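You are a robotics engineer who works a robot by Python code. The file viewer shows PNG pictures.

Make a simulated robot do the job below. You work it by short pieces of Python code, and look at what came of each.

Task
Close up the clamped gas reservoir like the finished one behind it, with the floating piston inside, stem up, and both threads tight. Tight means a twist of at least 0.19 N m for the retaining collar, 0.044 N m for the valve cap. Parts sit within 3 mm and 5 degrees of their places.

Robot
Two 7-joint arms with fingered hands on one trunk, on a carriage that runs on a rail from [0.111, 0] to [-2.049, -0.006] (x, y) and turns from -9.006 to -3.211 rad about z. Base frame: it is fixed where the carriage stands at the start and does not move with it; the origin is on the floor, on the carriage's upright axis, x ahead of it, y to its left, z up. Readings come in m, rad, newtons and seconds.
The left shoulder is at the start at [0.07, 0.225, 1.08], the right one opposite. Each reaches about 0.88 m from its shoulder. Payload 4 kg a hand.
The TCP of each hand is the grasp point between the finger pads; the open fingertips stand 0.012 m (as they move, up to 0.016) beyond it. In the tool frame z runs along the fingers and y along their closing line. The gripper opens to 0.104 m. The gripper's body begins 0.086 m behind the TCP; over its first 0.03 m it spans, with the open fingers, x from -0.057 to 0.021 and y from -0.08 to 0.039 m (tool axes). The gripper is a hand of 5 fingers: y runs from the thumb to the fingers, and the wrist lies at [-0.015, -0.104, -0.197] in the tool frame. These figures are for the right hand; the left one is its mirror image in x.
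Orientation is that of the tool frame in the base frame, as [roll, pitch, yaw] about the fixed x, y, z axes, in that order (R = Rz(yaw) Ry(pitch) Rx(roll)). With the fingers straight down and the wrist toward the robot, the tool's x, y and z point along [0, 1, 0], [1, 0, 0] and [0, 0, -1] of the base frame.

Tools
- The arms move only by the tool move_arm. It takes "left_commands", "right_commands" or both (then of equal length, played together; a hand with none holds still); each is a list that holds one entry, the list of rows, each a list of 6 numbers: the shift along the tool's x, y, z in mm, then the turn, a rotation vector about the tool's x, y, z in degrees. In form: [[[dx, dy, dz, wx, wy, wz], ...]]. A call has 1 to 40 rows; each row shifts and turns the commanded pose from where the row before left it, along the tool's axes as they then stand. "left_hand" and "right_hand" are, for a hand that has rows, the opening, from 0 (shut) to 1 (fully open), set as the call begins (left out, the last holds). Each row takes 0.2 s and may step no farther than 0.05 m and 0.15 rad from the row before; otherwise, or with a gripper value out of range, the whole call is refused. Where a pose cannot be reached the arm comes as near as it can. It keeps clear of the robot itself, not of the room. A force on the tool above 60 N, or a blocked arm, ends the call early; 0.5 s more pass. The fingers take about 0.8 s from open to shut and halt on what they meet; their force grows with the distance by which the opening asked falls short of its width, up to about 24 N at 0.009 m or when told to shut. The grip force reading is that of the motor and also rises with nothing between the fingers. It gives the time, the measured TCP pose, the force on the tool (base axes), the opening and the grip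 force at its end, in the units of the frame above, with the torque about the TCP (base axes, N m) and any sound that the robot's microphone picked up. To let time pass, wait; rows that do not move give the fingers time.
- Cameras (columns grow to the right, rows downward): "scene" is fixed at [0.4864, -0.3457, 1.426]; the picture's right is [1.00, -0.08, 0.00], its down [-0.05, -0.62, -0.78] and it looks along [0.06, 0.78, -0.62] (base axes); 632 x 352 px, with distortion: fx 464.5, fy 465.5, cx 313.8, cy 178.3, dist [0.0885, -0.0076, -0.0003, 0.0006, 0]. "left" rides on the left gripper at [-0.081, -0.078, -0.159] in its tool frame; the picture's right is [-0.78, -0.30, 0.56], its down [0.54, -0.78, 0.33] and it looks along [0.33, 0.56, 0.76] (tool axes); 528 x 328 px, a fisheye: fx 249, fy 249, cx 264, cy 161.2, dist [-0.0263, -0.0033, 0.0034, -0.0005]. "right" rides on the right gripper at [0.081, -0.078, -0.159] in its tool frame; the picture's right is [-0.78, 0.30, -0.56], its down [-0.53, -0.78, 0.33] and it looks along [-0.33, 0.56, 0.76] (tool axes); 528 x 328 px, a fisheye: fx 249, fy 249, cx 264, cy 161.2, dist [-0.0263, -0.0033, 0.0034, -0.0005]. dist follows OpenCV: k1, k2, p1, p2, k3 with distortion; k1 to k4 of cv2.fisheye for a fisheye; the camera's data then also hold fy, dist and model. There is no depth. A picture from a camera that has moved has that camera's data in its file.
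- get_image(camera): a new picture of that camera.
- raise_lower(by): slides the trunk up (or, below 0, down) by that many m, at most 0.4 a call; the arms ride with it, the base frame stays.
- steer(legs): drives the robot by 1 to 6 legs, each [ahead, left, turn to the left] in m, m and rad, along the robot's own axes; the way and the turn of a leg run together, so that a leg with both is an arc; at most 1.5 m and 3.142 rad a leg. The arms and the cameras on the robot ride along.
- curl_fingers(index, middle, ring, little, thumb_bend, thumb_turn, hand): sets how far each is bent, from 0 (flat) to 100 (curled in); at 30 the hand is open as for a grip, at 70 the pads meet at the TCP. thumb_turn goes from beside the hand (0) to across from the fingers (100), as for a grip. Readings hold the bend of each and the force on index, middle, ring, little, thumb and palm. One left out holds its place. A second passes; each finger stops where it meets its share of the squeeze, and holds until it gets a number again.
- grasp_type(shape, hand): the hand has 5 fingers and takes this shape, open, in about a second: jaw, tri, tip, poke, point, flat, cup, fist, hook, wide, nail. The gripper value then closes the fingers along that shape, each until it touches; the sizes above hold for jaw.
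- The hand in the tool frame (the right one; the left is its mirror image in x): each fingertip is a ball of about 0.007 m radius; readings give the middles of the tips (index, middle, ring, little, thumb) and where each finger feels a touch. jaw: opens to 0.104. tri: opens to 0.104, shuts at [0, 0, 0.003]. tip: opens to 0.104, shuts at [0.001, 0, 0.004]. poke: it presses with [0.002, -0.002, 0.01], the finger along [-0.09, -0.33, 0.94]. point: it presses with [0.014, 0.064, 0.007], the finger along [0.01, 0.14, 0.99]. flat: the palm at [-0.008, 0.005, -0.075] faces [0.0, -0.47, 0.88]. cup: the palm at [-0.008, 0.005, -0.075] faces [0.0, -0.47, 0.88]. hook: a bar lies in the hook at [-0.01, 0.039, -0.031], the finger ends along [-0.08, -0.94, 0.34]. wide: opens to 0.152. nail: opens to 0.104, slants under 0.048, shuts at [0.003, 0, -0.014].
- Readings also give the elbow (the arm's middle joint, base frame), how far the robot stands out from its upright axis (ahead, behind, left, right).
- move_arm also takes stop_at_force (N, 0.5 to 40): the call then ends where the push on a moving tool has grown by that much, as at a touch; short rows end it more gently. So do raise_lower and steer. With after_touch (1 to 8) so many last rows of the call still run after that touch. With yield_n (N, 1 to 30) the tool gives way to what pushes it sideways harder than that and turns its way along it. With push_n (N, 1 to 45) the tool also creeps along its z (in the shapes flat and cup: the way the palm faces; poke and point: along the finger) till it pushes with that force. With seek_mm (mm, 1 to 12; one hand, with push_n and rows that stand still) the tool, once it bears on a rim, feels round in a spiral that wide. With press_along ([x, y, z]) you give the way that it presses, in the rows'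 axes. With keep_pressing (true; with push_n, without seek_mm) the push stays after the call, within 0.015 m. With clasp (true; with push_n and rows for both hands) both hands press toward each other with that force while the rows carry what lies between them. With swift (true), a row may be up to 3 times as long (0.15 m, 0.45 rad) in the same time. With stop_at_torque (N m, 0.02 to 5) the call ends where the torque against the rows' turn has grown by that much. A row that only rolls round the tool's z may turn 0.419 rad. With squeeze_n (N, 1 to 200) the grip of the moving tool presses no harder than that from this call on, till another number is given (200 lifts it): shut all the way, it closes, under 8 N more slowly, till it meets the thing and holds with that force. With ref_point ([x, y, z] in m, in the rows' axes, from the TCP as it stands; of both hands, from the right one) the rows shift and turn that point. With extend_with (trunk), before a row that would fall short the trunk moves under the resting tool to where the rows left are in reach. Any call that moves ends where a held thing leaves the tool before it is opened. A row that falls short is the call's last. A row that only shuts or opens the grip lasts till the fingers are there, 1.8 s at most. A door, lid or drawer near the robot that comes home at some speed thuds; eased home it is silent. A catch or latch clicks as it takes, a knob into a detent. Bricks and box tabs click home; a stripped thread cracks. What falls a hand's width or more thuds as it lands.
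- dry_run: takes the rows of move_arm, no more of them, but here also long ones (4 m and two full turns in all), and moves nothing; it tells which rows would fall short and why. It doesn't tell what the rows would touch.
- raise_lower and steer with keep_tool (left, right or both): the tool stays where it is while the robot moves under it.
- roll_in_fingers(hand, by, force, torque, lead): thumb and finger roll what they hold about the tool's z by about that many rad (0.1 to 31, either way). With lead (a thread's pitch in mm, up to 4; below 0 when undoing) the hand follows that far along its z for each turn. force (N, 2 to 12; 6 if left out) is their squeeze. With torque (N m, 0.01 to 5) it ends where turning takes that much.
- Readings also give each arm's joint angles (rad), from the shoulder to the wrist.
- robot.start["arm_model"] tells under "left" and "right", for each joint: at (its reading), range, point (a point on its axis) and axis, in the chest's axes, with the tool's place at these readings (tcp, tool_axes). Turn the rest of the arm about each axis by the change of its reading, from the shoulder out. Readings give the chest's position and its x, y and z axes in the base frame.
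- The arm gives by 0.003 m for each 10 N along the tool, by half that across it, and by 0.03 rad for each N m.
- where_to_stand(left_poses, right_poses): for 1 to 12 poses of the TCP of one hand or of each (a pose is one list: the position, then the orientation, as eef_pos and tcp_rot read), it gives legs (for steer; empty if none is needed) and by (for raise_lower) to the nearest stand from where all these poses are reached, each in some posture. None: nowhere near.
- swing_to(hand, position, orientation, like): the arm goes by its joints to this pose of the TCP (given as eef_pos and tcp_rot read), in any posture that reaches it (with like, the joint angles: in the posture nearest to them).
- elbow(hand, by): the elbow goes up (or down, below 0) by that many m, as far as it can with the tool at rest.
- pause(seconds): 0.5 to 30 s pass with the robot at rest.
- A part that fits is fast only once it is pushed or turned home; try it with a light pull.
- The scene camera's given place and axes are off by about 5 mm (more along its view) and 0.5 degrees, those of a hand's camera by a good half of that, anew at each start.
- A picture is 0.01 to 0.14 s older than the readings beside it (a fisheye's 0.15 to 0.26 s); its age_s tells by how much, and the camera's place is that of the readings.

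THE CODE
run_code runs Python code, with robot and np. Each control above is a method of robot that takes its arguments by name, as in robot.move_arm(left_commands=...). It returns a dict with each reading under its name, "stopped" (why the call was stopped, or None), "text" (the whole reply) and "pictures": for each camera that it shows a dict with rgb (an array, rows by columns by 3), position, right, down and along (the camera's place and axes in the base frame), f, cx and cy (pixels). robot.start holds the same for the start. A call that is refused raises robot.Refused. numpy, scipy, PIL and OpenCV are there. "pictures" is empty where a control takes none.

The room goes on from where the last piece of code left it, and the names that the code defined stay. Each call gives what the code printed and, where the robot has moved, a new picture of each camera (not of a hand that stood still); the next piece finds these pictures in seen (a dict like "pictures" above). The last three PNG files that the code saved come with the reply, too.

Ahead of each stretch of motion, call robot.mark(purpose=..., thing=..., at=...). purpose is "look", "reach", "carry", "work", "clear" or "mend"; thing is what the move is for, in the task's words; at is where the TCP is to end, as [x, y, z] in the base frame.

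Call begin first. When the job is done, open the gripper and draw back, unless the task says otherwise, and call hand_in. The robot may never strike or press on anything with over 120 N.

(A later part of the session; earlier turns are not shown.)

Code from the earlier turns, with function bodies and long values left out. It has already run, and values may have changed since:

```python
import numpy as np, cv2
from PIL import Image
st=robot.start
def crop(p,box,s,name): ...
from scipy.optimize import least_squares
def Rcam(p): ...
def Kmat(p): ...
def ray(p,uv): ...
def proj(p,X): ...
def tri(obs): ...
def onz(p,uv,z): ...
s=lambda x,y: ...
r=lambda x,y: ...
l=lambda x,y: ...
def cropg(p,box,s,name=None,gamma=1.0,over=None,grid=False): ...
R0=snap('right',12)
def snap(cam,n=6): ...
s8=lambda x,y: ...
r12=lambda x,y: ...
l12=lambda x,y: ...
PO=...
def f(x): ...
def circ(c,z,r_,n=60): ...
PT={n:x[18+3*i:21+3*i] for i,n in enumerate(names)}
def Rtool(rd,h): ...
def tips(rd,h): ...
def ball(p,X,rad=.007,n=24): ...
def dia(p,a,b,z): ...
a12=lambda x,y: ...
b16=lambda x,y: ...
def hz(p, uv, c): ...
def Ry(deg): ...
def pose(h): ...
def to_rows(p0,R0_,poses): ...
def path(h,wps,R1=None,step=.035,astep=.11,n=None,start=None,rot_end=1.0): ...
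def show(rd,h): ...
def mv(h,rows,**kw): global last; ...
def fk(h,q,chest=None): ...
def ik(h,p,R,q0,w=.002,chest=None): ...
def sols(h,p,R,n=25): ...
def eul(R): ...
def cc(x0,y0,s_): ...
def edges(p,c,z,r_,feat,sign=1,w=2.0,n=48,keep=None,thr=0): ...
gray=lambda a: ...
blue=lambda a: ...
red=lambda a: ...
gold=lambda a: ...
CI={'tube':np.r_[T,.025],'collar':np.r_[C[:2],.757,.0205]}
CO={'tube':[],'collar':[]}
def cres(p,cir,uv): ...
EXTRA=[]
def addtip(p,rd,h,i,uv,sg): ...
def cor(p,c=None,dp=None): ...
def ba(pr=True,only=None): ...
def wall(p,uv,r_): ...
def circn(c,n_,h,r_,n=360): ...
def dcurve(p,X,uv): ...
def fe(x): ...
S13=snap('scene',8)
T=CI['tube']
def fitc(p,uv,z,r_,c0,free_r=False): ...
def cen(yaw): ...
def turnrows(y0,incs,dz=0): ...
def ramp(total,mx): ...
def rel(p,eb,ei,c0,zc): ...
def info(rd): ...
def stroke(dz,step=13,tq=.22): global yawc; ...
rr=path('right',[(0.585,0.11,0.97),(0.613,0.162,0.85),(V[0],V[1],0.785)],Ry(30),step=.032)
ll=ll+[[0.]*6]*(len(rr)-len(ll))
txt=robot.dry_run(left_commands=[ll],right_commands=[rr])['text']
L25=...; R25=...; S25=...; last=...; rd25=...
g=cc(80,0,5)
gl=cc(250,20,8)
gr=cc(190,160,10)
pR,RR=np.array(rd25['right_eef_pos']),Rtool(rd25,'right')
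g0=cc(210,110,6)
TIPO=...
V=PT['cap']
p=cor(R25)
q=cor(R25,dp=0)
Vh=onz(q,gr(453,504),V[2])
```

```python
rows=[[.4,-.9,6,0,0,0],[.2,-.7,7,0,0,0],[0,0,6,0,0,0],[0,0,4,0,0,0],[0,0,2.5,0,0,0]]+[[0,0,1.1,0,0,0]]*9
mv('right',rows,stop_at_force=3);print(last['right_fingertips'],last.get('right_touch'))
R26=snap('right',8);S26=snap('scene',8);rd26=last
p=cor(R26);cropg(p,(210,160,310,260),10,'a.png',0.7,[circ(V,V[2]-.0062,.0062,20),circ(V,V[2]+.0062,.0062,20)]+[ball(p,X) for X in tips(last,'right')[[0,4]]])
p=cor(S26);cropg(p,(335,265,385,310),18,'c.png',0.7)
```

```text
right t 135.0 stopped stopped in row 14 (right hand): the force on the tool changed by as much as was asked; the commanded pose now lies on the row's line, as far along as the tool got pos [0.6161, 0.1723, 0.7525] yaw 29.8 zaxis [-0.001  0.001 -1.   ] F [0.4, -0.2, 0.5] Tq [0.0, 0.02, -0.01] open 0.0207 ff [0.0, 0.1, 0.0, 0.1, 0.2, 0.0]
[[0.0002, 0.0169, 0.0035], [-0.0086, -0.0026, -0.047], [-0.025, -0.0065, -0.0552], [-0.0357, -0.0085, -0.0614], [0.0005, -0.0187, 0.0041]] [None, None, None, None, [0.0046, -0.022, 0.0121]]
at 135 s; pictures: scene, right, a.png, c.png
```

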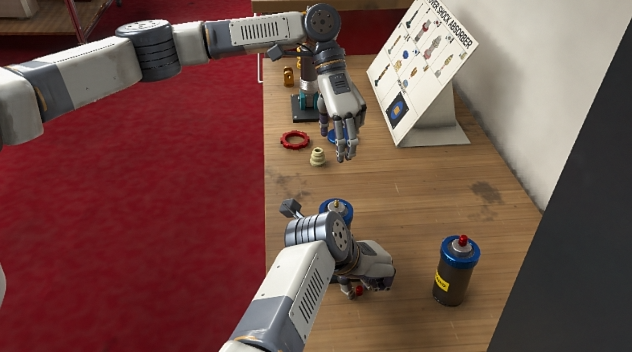

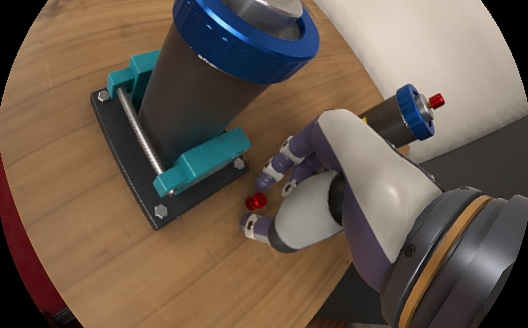

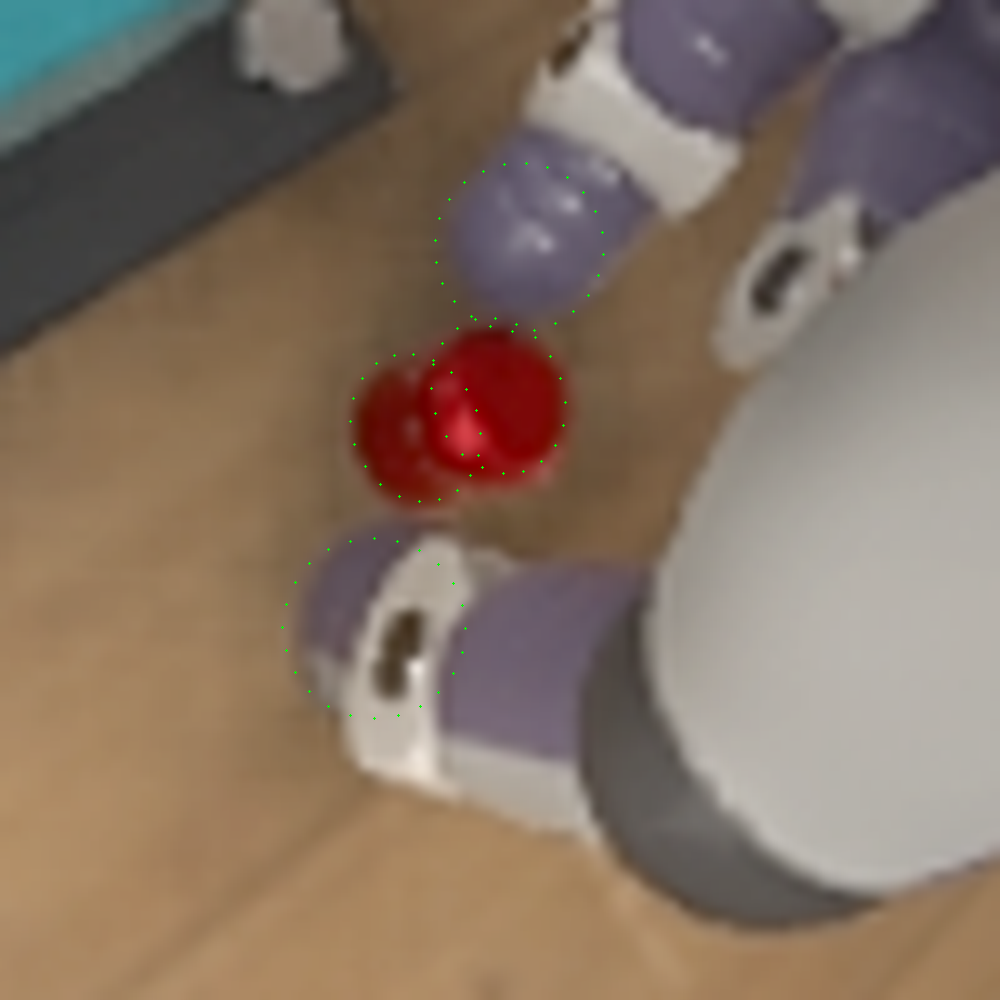

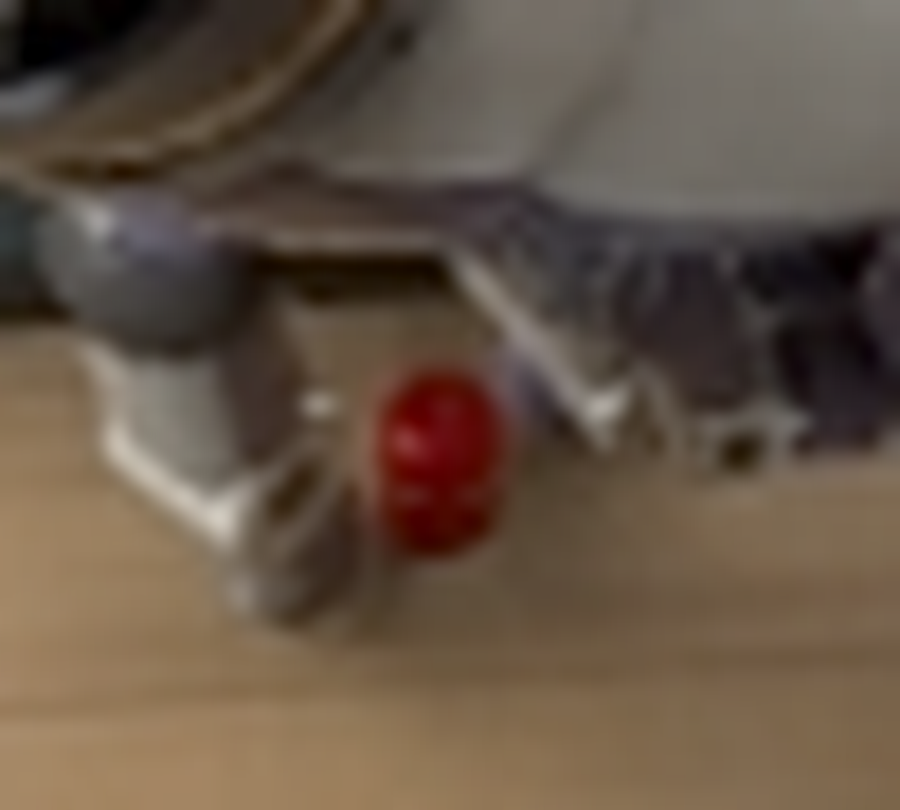

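```python
mv('right',[[-.3,0,-.8,0,0,0]]+[[0]*6]*5,right_hand=0.0,squeeze_n=6);print(last['right_fingertips'],last.get('right_touch'),last['right_grasp_force'])
R27=snap('right',8);S27=snap('scene',8);rd27=last
p=cor(R27);cropg(p,(210,160,310,260),10,'a.png',0.7,[circ(V,V[2]-.0062,.0062,20),circ(V,V[2]+.0062,.0062,20)])
p=cor(S27);cropg(p,(335,265,385,310),18,'c.png',0.7)
```

```text
right t 136.7 stopped None pos [0.6163, 0.1722, 0.7524] yaw 29.8 zaxis [-0.001  0.001 -1.   ] F [-0.5, -0.6, 0.8] Tq [-0.02, -0.02, 0.0] open 0.0103 ff [5.8, 0.0, 0.0, 0.0, 5.4, 0.1]
[[0.0015, 0.0129, 0.0047], [-0.0092, -0.003, -0.0551], [-0.0251, -0.0071, -0.0631], [-0.037, -0.0059, -0.0691], [-0.0002, -0.0124, 0.0032]] [[-0.0004, 0.0071, 0.0042], None, None, None, [-0.0002, -0.0063, 0.0038]] 6.5
at 137 s; pictures: scene, right, a.png, c.png
```

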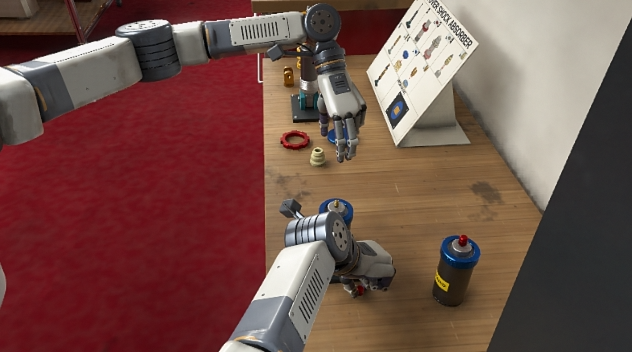

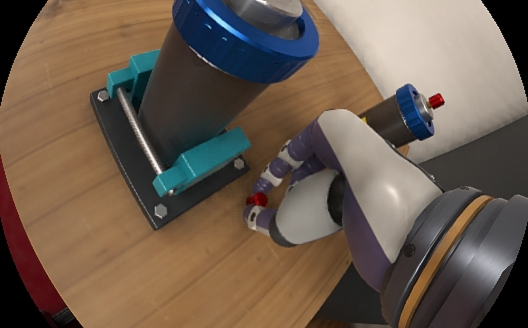

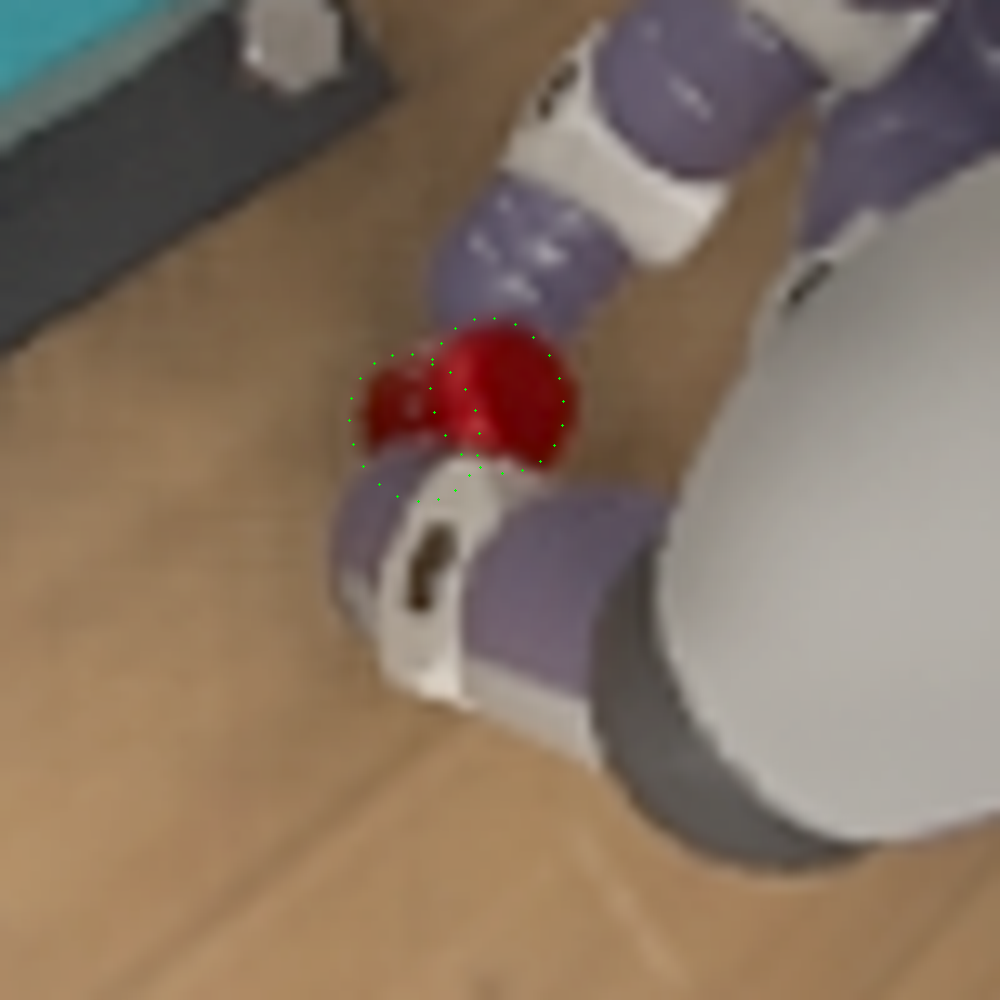

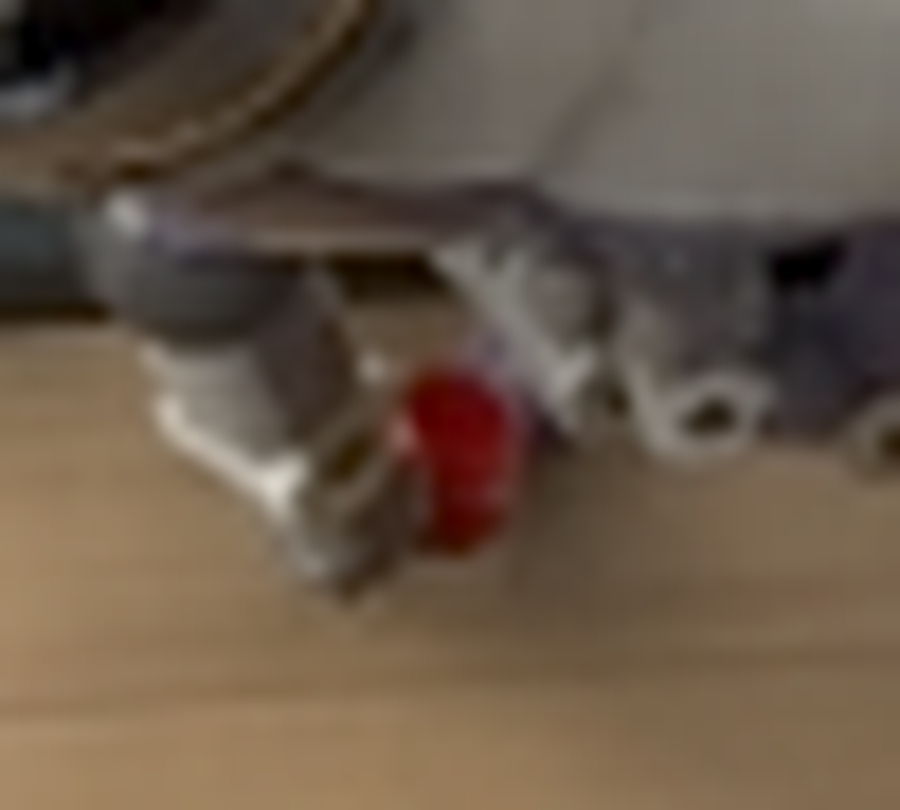

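```python
VT=PT['vtop']
robot.mark(purpose='carry',thing='valve cap',at=[float(VT[0]),float(VT[1]),0.899])
p0,R_=pose('right')
pre=[[0,0,-6,0,0,0],[0,0,-12,0,0,0]];pa=p0+R_@[0,0,-.018]
rows=pre+path('right',[(0.615,0.174,.84),(0.606,0.195,.905),(0.586,0.241,.918),(VT[0],VT[1],.9095)],Ry(30),step=.024,start=(pa,R_))
txt=robot.dry_run(right_commands=[rows])['text'].split('\n')[0];print(txt)
if txt.startswith('every'):
    mv('right',rows+[[0]*6]*2);print(last['right_fingertips'],last.get('right_touch'),last['right_joint angles'])
    R28=snap('right',10);L28=snap('left',10);S28=snap('scene',8);rd28=last
    p0,R_=pose('right')
    ov=[circ(p0,p0[2]-.012,.0062,20),circ(p0,p0[2],.0062,20),circ(VT,VT[2],.0038,12),circ(VT,.8785,.0153,40)]
    cropg(cor(R28),(200,170,290,250),12,'a.png',0.7,ov)
    cropg(cor(L28),(240,5,310,75),14,'b.png',0.7,ov)
```

```text
every row is in reach
right t 139.9 stopped None pos [0.5813, 0.2519, 0.9103] yaw 29.8 zaxis [-0.001  0.001 -1.   ] F [-0.1, 0.3, -0.2] Tq [0.0, 0.0, 0.01] open 0.0103 ff [5.5, 0.0, 0.1, 0.0, 5.5, 0.1]
[[0.0015, 0.0129, 0.0047], [-0.0091, -0.0017, -0.0588], [-0.0243, -0.0052, -0.0647], [-0.037, -0.0044, -0.0718], [-0.0002, -0.0124, 0.0032]] [[-0.0002, 0.0068, 0.0027], None, None, None, [0.0002, -0.006, 0.0036]] [1.597, -0.272, -1.525, 1.025, -2.044, 1.169, -2.279]
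at 140 s; pictures: scene, right, a.png, b.png
```

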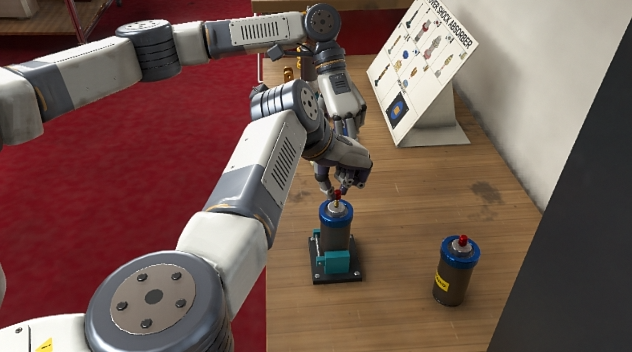

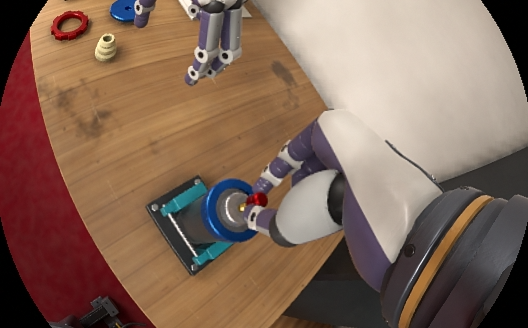

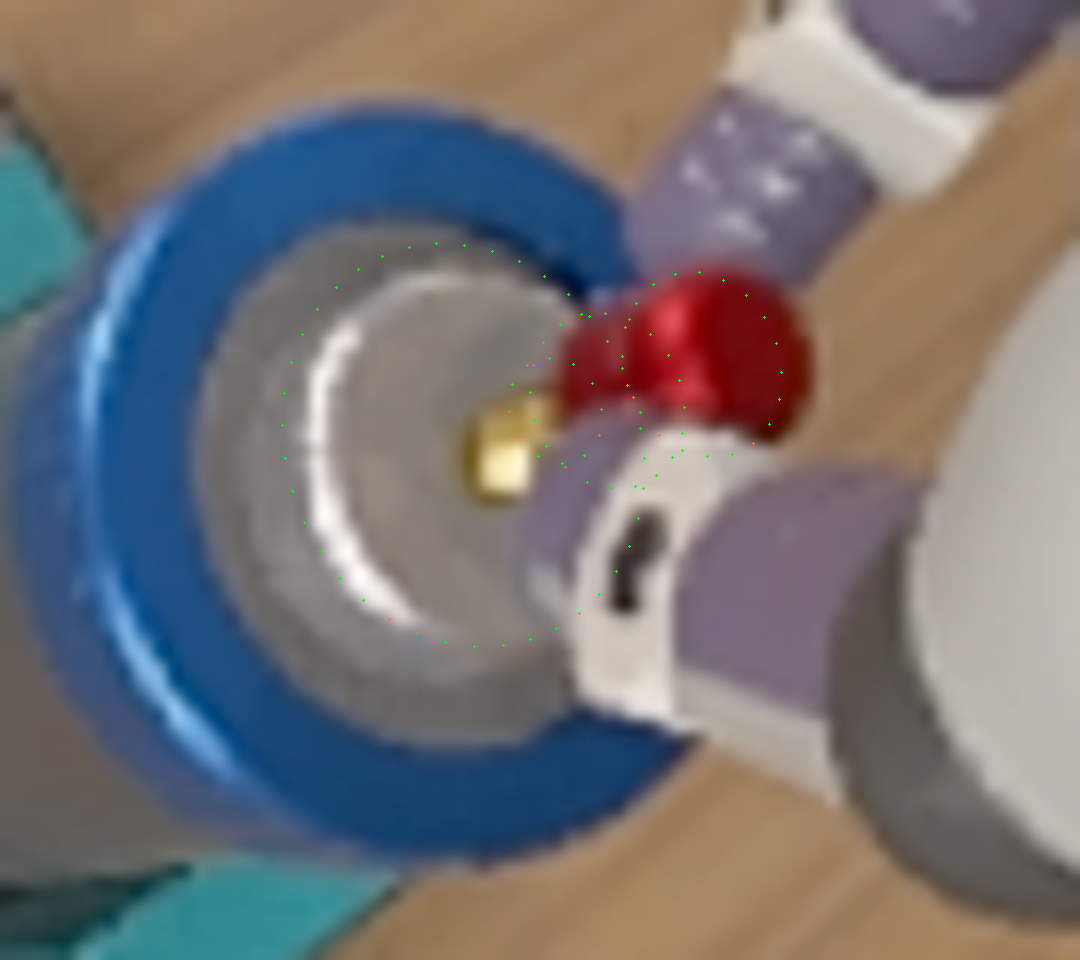

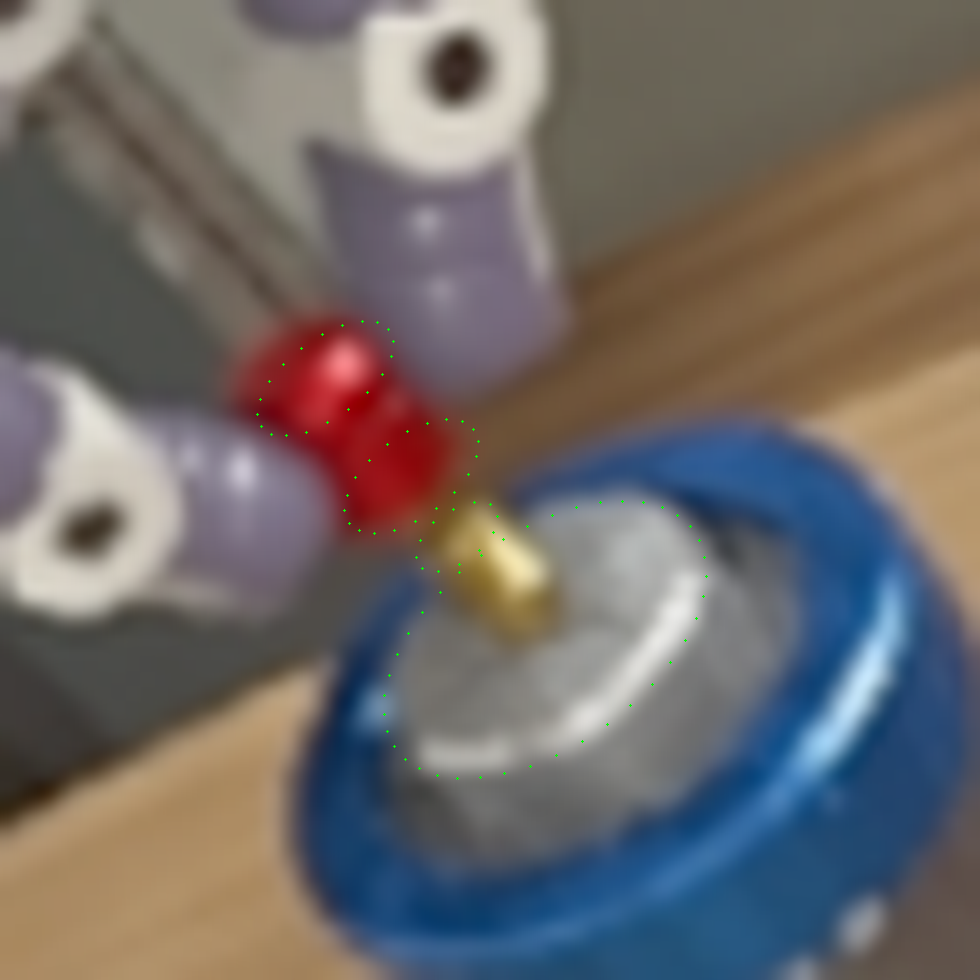

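```python
cropg(S28,(316,180,360,230),20,'a.png',0.7)
cropg(L28,(250,20,296,66),22,'b.png',0.8)
cropg(R28,(220,184,274,228),20,'c.png',0.8)
```

```text
at 140 s; pictures: a.png, b.png, c.png
```

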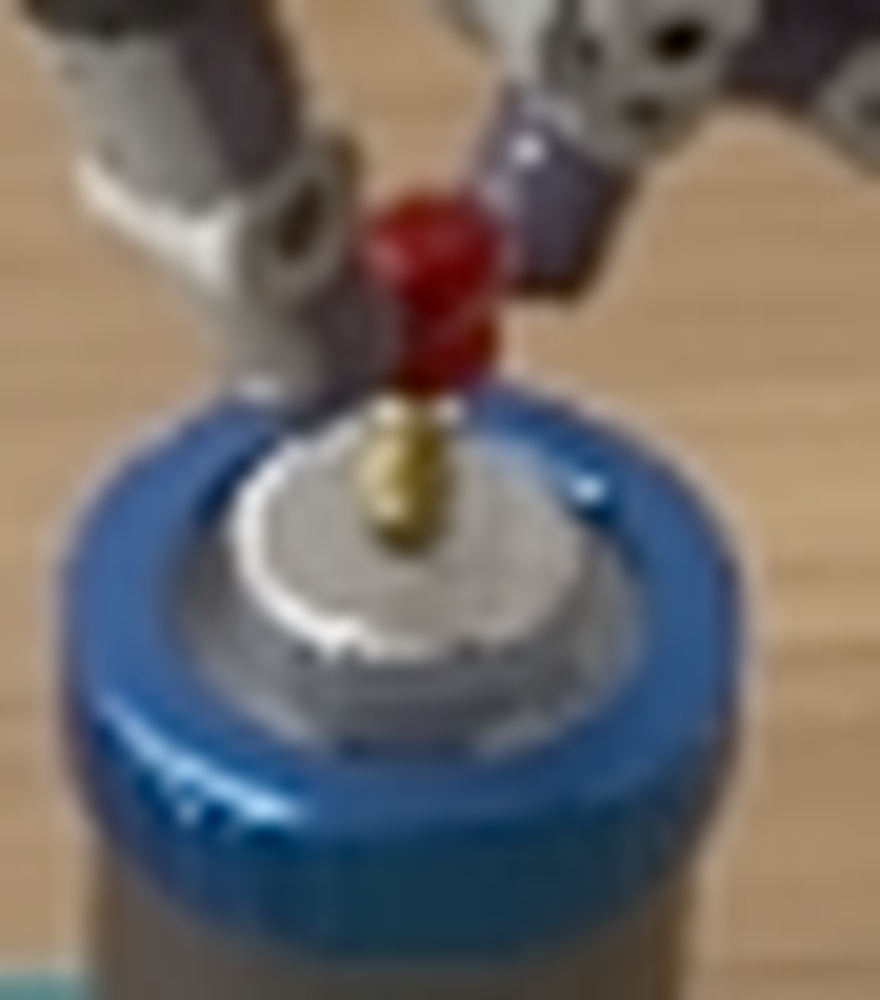

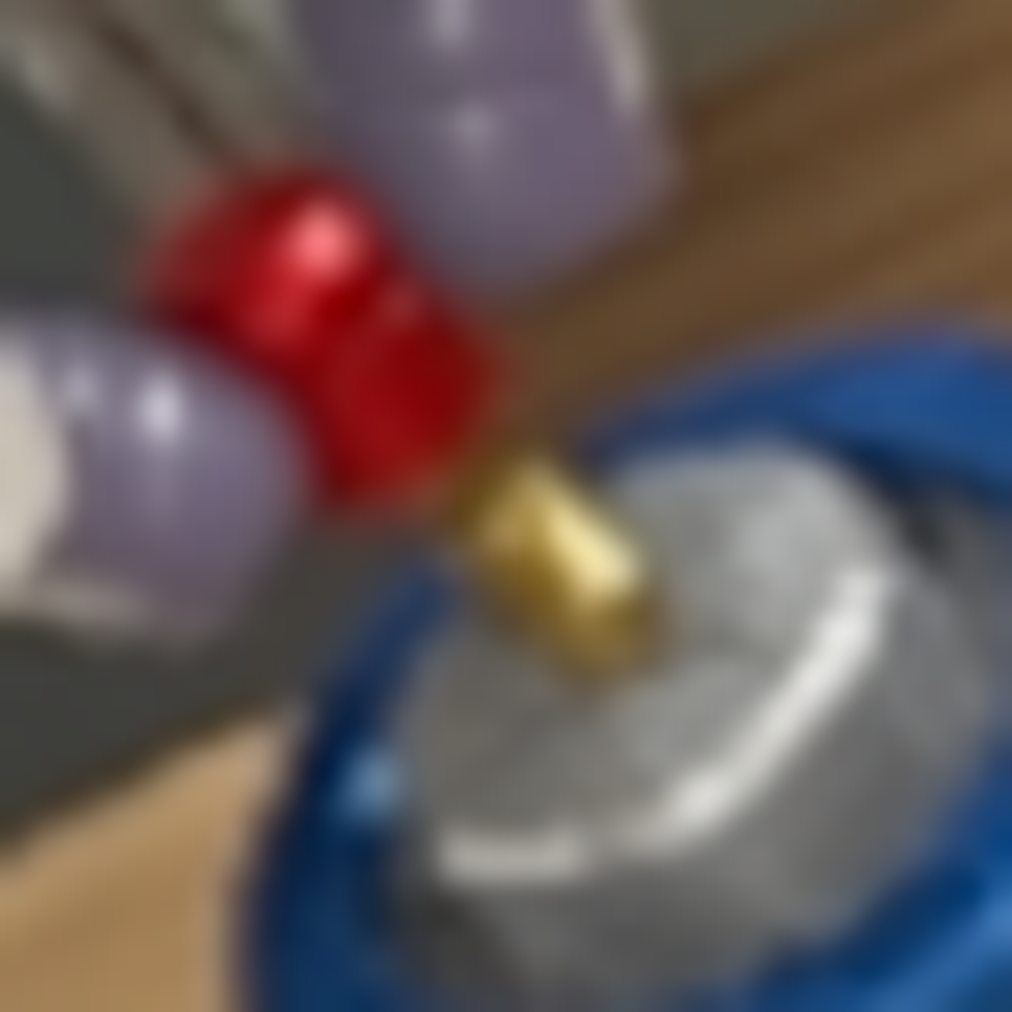

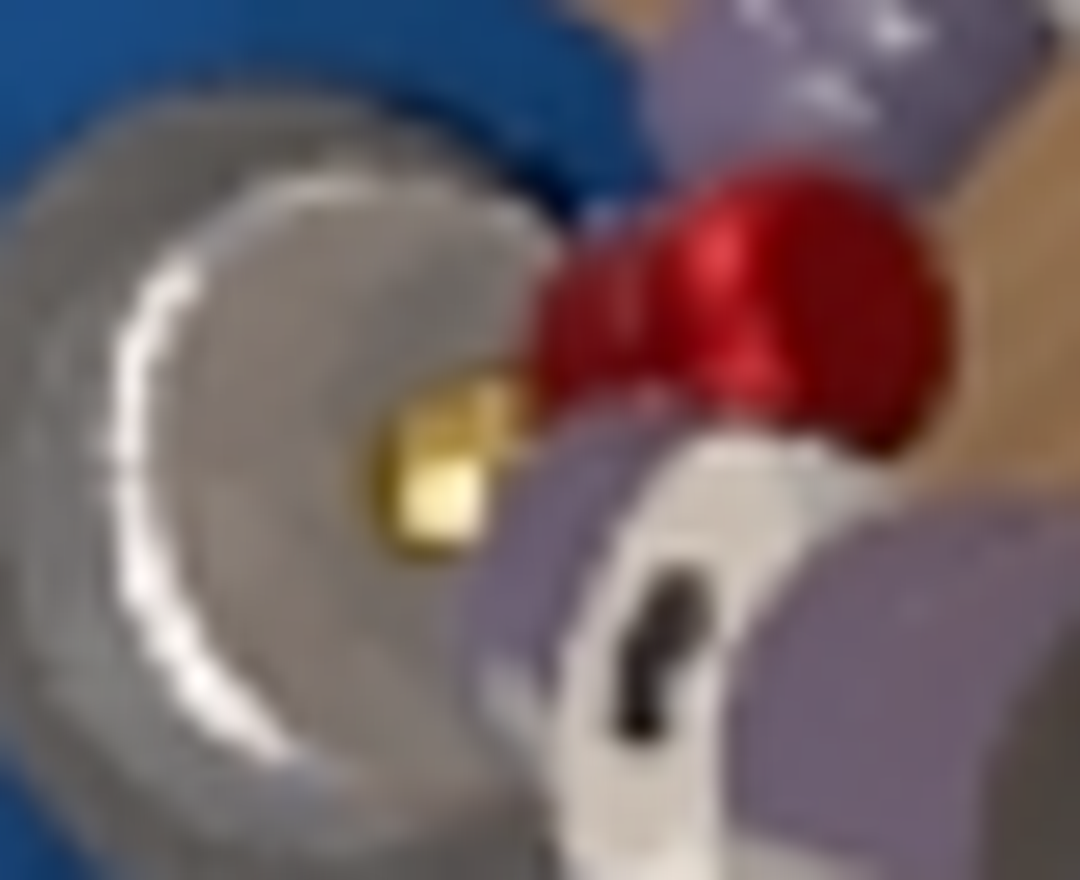

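```python
from scipy.spatial import ConvexHull
gs=cc(316,180,20);gl=cc(250,20,22);gr=cc(220,184,20)
B=np.r_[VT[:2],.8785,.0153]
def anchor(p,eb):
    def f_(x): return cres(cor(p,dp=np.r_[x,0,0,0,0]),B,eb)
    o=least_squares(f_,[0,0],x_scale=.001);print('anchor',(o.x*1e3).round(2),np.sqrt((o.fun**2).mean()).round(2));return cor(p,dp=np.r_[o.x,0,0,0,0])
A=lambda g,L:np.array([g(*a) for a in L])
pS=anchor(S28,A(gs,[(228,530),(255,605),(330,652),(410,664),(500,645),(570,595),(588,540),(550,470),(270,455)]))
pL=anchor(L28,A(gl,[(398,740),(440,868),(520,888),(620,870),(740,825),(840,705),(890,590),(850,485),(770,440),(660,460)]))
pR_=anchor(R28,A(gr,[(110,420),(125,580),(180,700),(280,772),(135,310),(220,210),(350,168),(480,185),(560,235)]))
capE=[(pS,A(gs,[(362,235),(395,197),(440,188),(485,205),(505,260),(502,340),(480,380),(435,396)])),
(pL,A(gl,[(143,280),(185,205),(250,168),(320,170),(380,220),(440,295),(497,370),(470,445),(410,500),(350,520)])),
(pR_,A(gr,[(528,350),(555,275),(620,235),(700,195),(790,165),(880,190),(940,265),(957,345),(930,430)]))]
def hull(p,c,n_,r_=.0063,h=.0125):
    X=np.vstack([circn(c,n_,0,r_,48),circn(c,n_,h-.001,r_,48),circn(c,n_,h,r_-.001,48)]);q=proj(p,X);return ConvexHull(q)
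def fcap(x,E_):
    n_=np.r_[x[3:5],1];n_/=np.linalg.norm(n_)
    out=[]
    for p,uv in E_:
        H=hull(p,x[:3],n_,x[5],x[6]).equations;out.append((uv@H[:,:2].T+H[:,2]).max(1))
    return np.r_[np.concatenate(out)/.3,x[3:5]/.08,(x[5]-.0063)/.0004,(x[6]-.0125)/.0007]
o=least_squares(fcap,[VT[0]+.001,VT[1],.899,0,0,.0063,.0125],args=(capE,),x_scale=[.001]*3+[.05]*2+[.001]*2)
xc=o.x;print('bottom-valve mm',((xc[:3]-VT)*1e3).round(2),'tilt deg',np.degrees(xc[3:5]).round(1),xc[5:].round(4),'rms px',(np.sqrt((o.fun**2).mean())*.3).round(2))
print('sd',np.sqrt(np.diag(np.linalg.inv(o.jac.T@o.jac))).round(4))
n_=np.r_[xc[3:5],1];n_/=np.linalg.norm(n_)
ov=[circn(xc[:3],n_,0,xc[5],24),circn(xc[:3],n_,xc[6],xc[5]-.001,24),circ(VT,VT[2],.0038,12),circ(VT,.8785,.0038,12),circ(VT,.8785,.0153,40)]
Image.fromarray(np.hstack([cropg(pS,(316,180,360,224),14,None,0.7,ov),cropg(pL,(250,20,294,64),14,None,0.8,ov),cropg(pR_,(224,184,272,228),14,None,0.8,ov)])).save('a.png')
```

```text
anchor [-0.07 -0.5 ] 0.17
anchor [-0.4   0.29] 0.38
anchor [-1.49 -1.63] 0.26
bottom-valve mm [1.13 1.11 7.95] tilt deg [-2.1 -1.1] [0.006  0.0142] rms px 0.35
sd [0.0002 0.0002 0.0002 0.0285 0.0218 0.0001 0.0003]
at 140 s; pictures: a.png
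```

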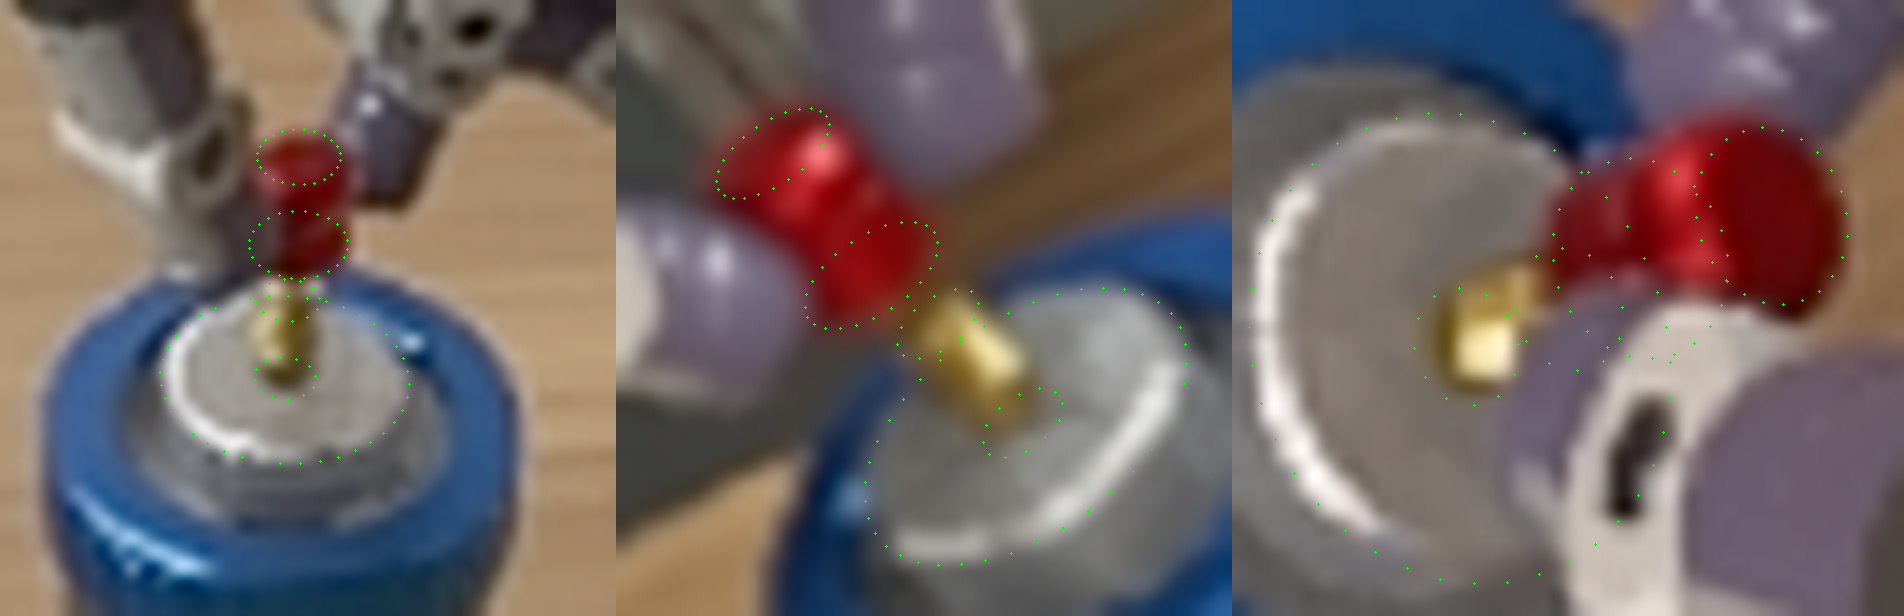

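```python
p0,R_=pose('right')
mv('right',to_rows(p0,R_,[(p0+[-.0007,-.0007,-.003],R_),(p0+[-.0011,-.0011,-.006],R_)])+[[0]*6])
R29=snap('right',10);L29=snap('left',10);S29=snap('scene',10);rd29=last
c2=xc[:3]+[-.0011,-.0011,-.006]
ov=[circn(c2,n_,0,xc[5],24),circn(c2,n_,xc[6],xc[5]-.001,24),circ(VT,.8785,.0153,40)]
def like(p,q): 
    z=dict(q);z['rgb']=p['rgb'];return z
cropg(like(S29,pS),(316,180,360,230),20,'a.png',0.7,ov)
cropg(like(L29,pL),(250,20,296,66),22,'b.png',0.8,ov)
cropg(R29,(220,184,274,228),20,'c.png',0.8)
```

```text
right t 140.6 stopped None pos [0.5805, 0.2522, 0.904] yaw 29.8 zaxis [-0.001  0.001 -1.   ] F [0.2, 0.4, 0.0] Tq [-0.01, -0.03, 0.0] open 0.0103 ff [5.4, 0.1, 0.0, 0.0, 5.4, 0.1]
at 141 s; pictures: scene, right, a.png, b.png, c.png
```

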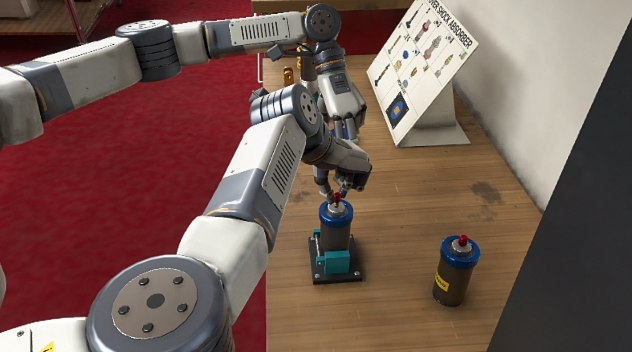

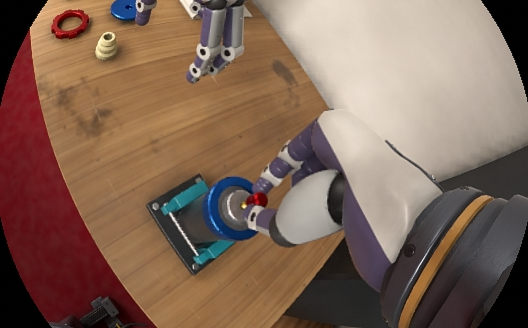

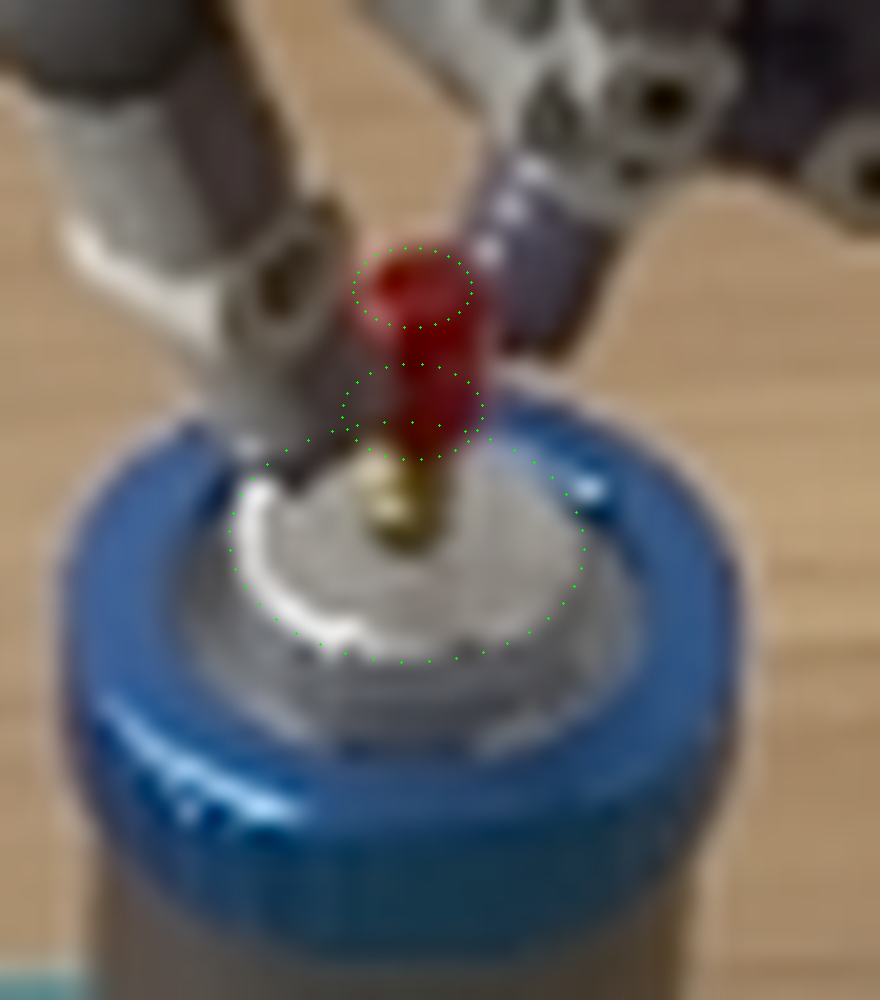

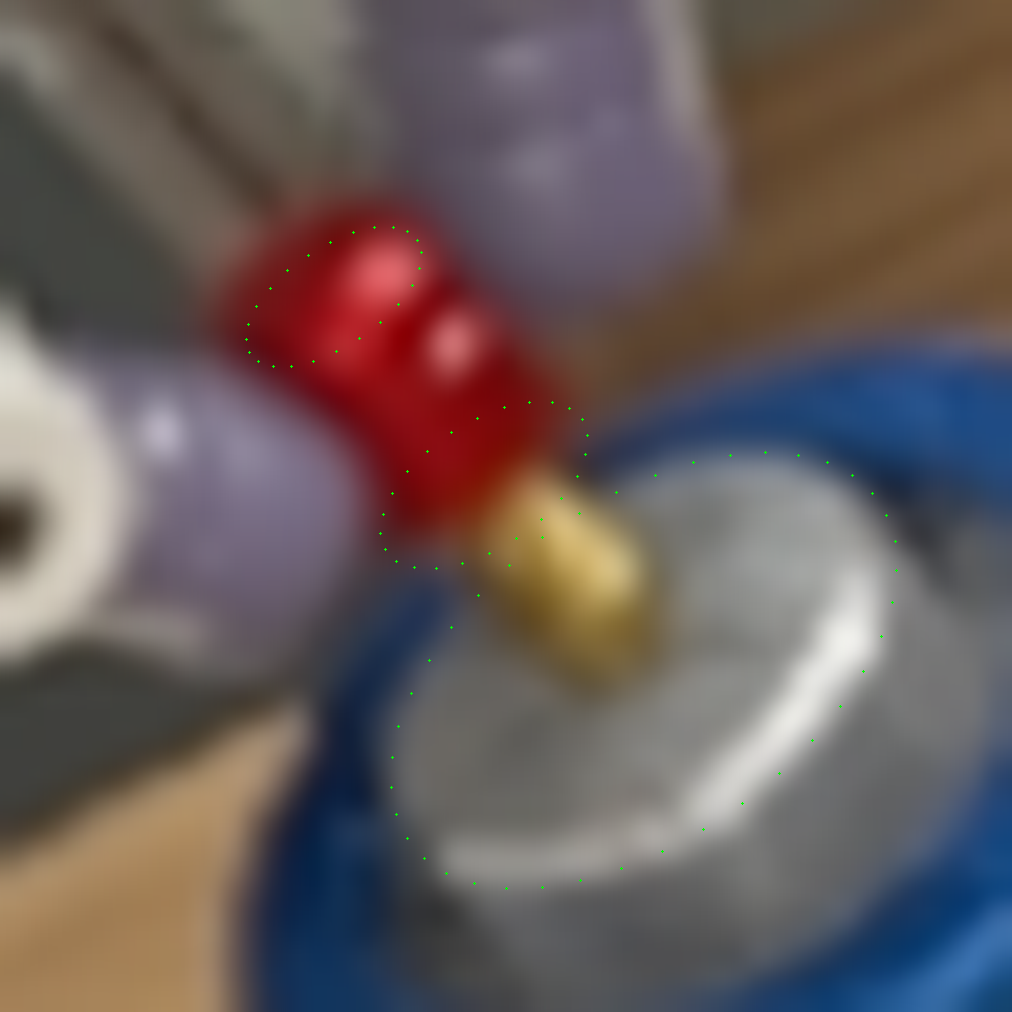

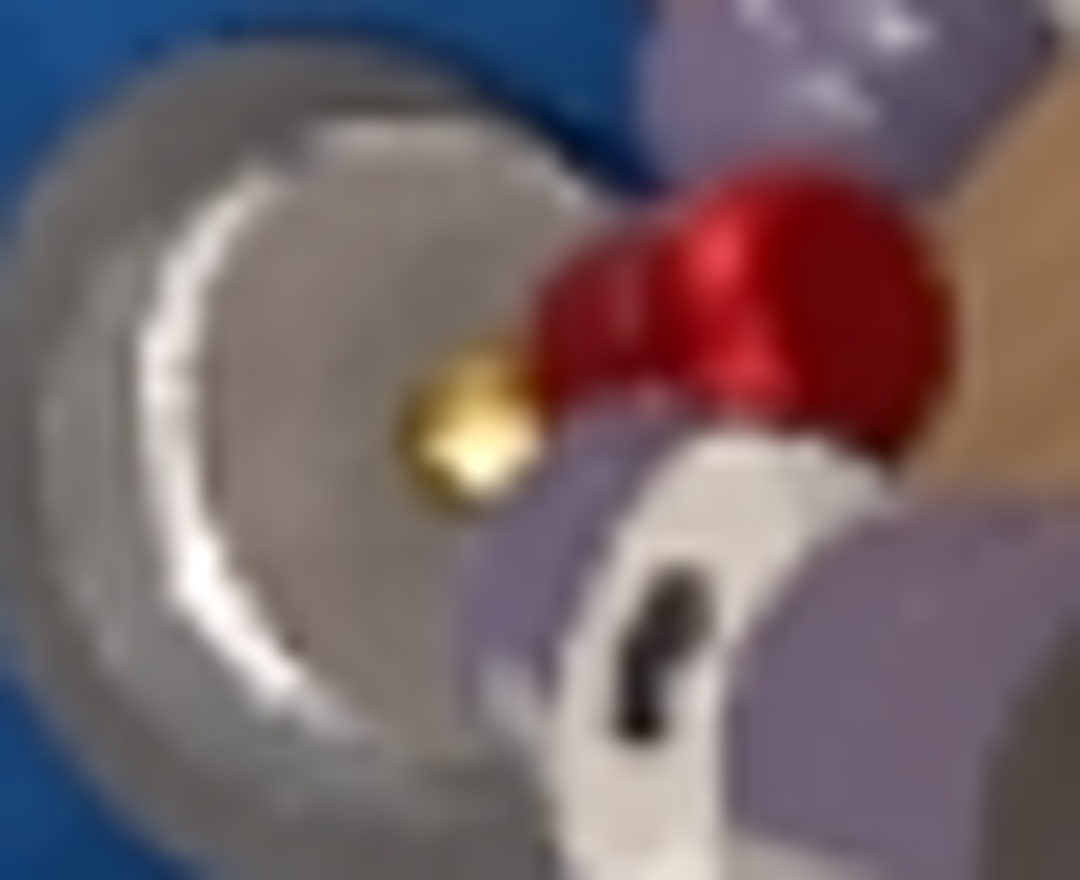

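```python
mv('right',[[0,0,1.0,0,0,0]]*10,stop_at_force=2.5);print(last['right_fingertips'],last.get('right_touch'))
R30=snap('right',10);L30=snap('left',10);S30=snap('scene',10);rd30=last
def capview(S_,L_,R__,zb,name='a.png'):
    c2=np.r_[VT[:2],zb];up_=np.array([0,0,1.])
    ov=[circn(c2,up_,0,.006,24),circn(c2,up_,.0142,.005,24),circ(VT,.8785,.0153,40)]
    Image.fromarray(np.hstack([cropg(like(S_,pS),(316,184,360,228),14,None,0.7,ov),cropg(like(L_,pL),(252,22,296,66),14,None,0.8,ov),cropg(R__,(226,180,274,224),14,None,0.8)])).save(name)
zb=xc[2]+last['right_eef_pos'][2]-rd28['right_eef_pos'][2];print('cap bottom',zb,'valve top',VT[2])
capview(S30,L30,R30,zb)
```

```text
right t 143.2 stopped stopped in row 10 (right hand): the force on the tool changed by as much as was asked; the commanded pose now lies on the row's line, as far along as the tool got pos [0.5805, 0.2507, 0.8965] yaw 29.8 zaxis [-0.001  0.001 -1.   ] F [0.0, 0.1, 1.1] Tq [0.03, -0.01, -0.01] open 0.0085 ff [4.3, 0.0, 0.0, 0.0, 4.2, 0.0]
[[0.0015, 0.0129, 0.0047], [-0.0086, -0.0024, -0.0553], [-0.0248, -0.0049, -0.0625], [-0.0371, -0.0064, -0.0689], [-0.0002, -0.0124, 0.0032]] [[-0.0006, 0.0075, 0.0033], None, None, None, [0.0003, -0.0062, 0.0023]]
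cap bottom 0.8855275658960345 valve top 0.8913776561658956
at 143 s; pictures: scene, right, a.png
```

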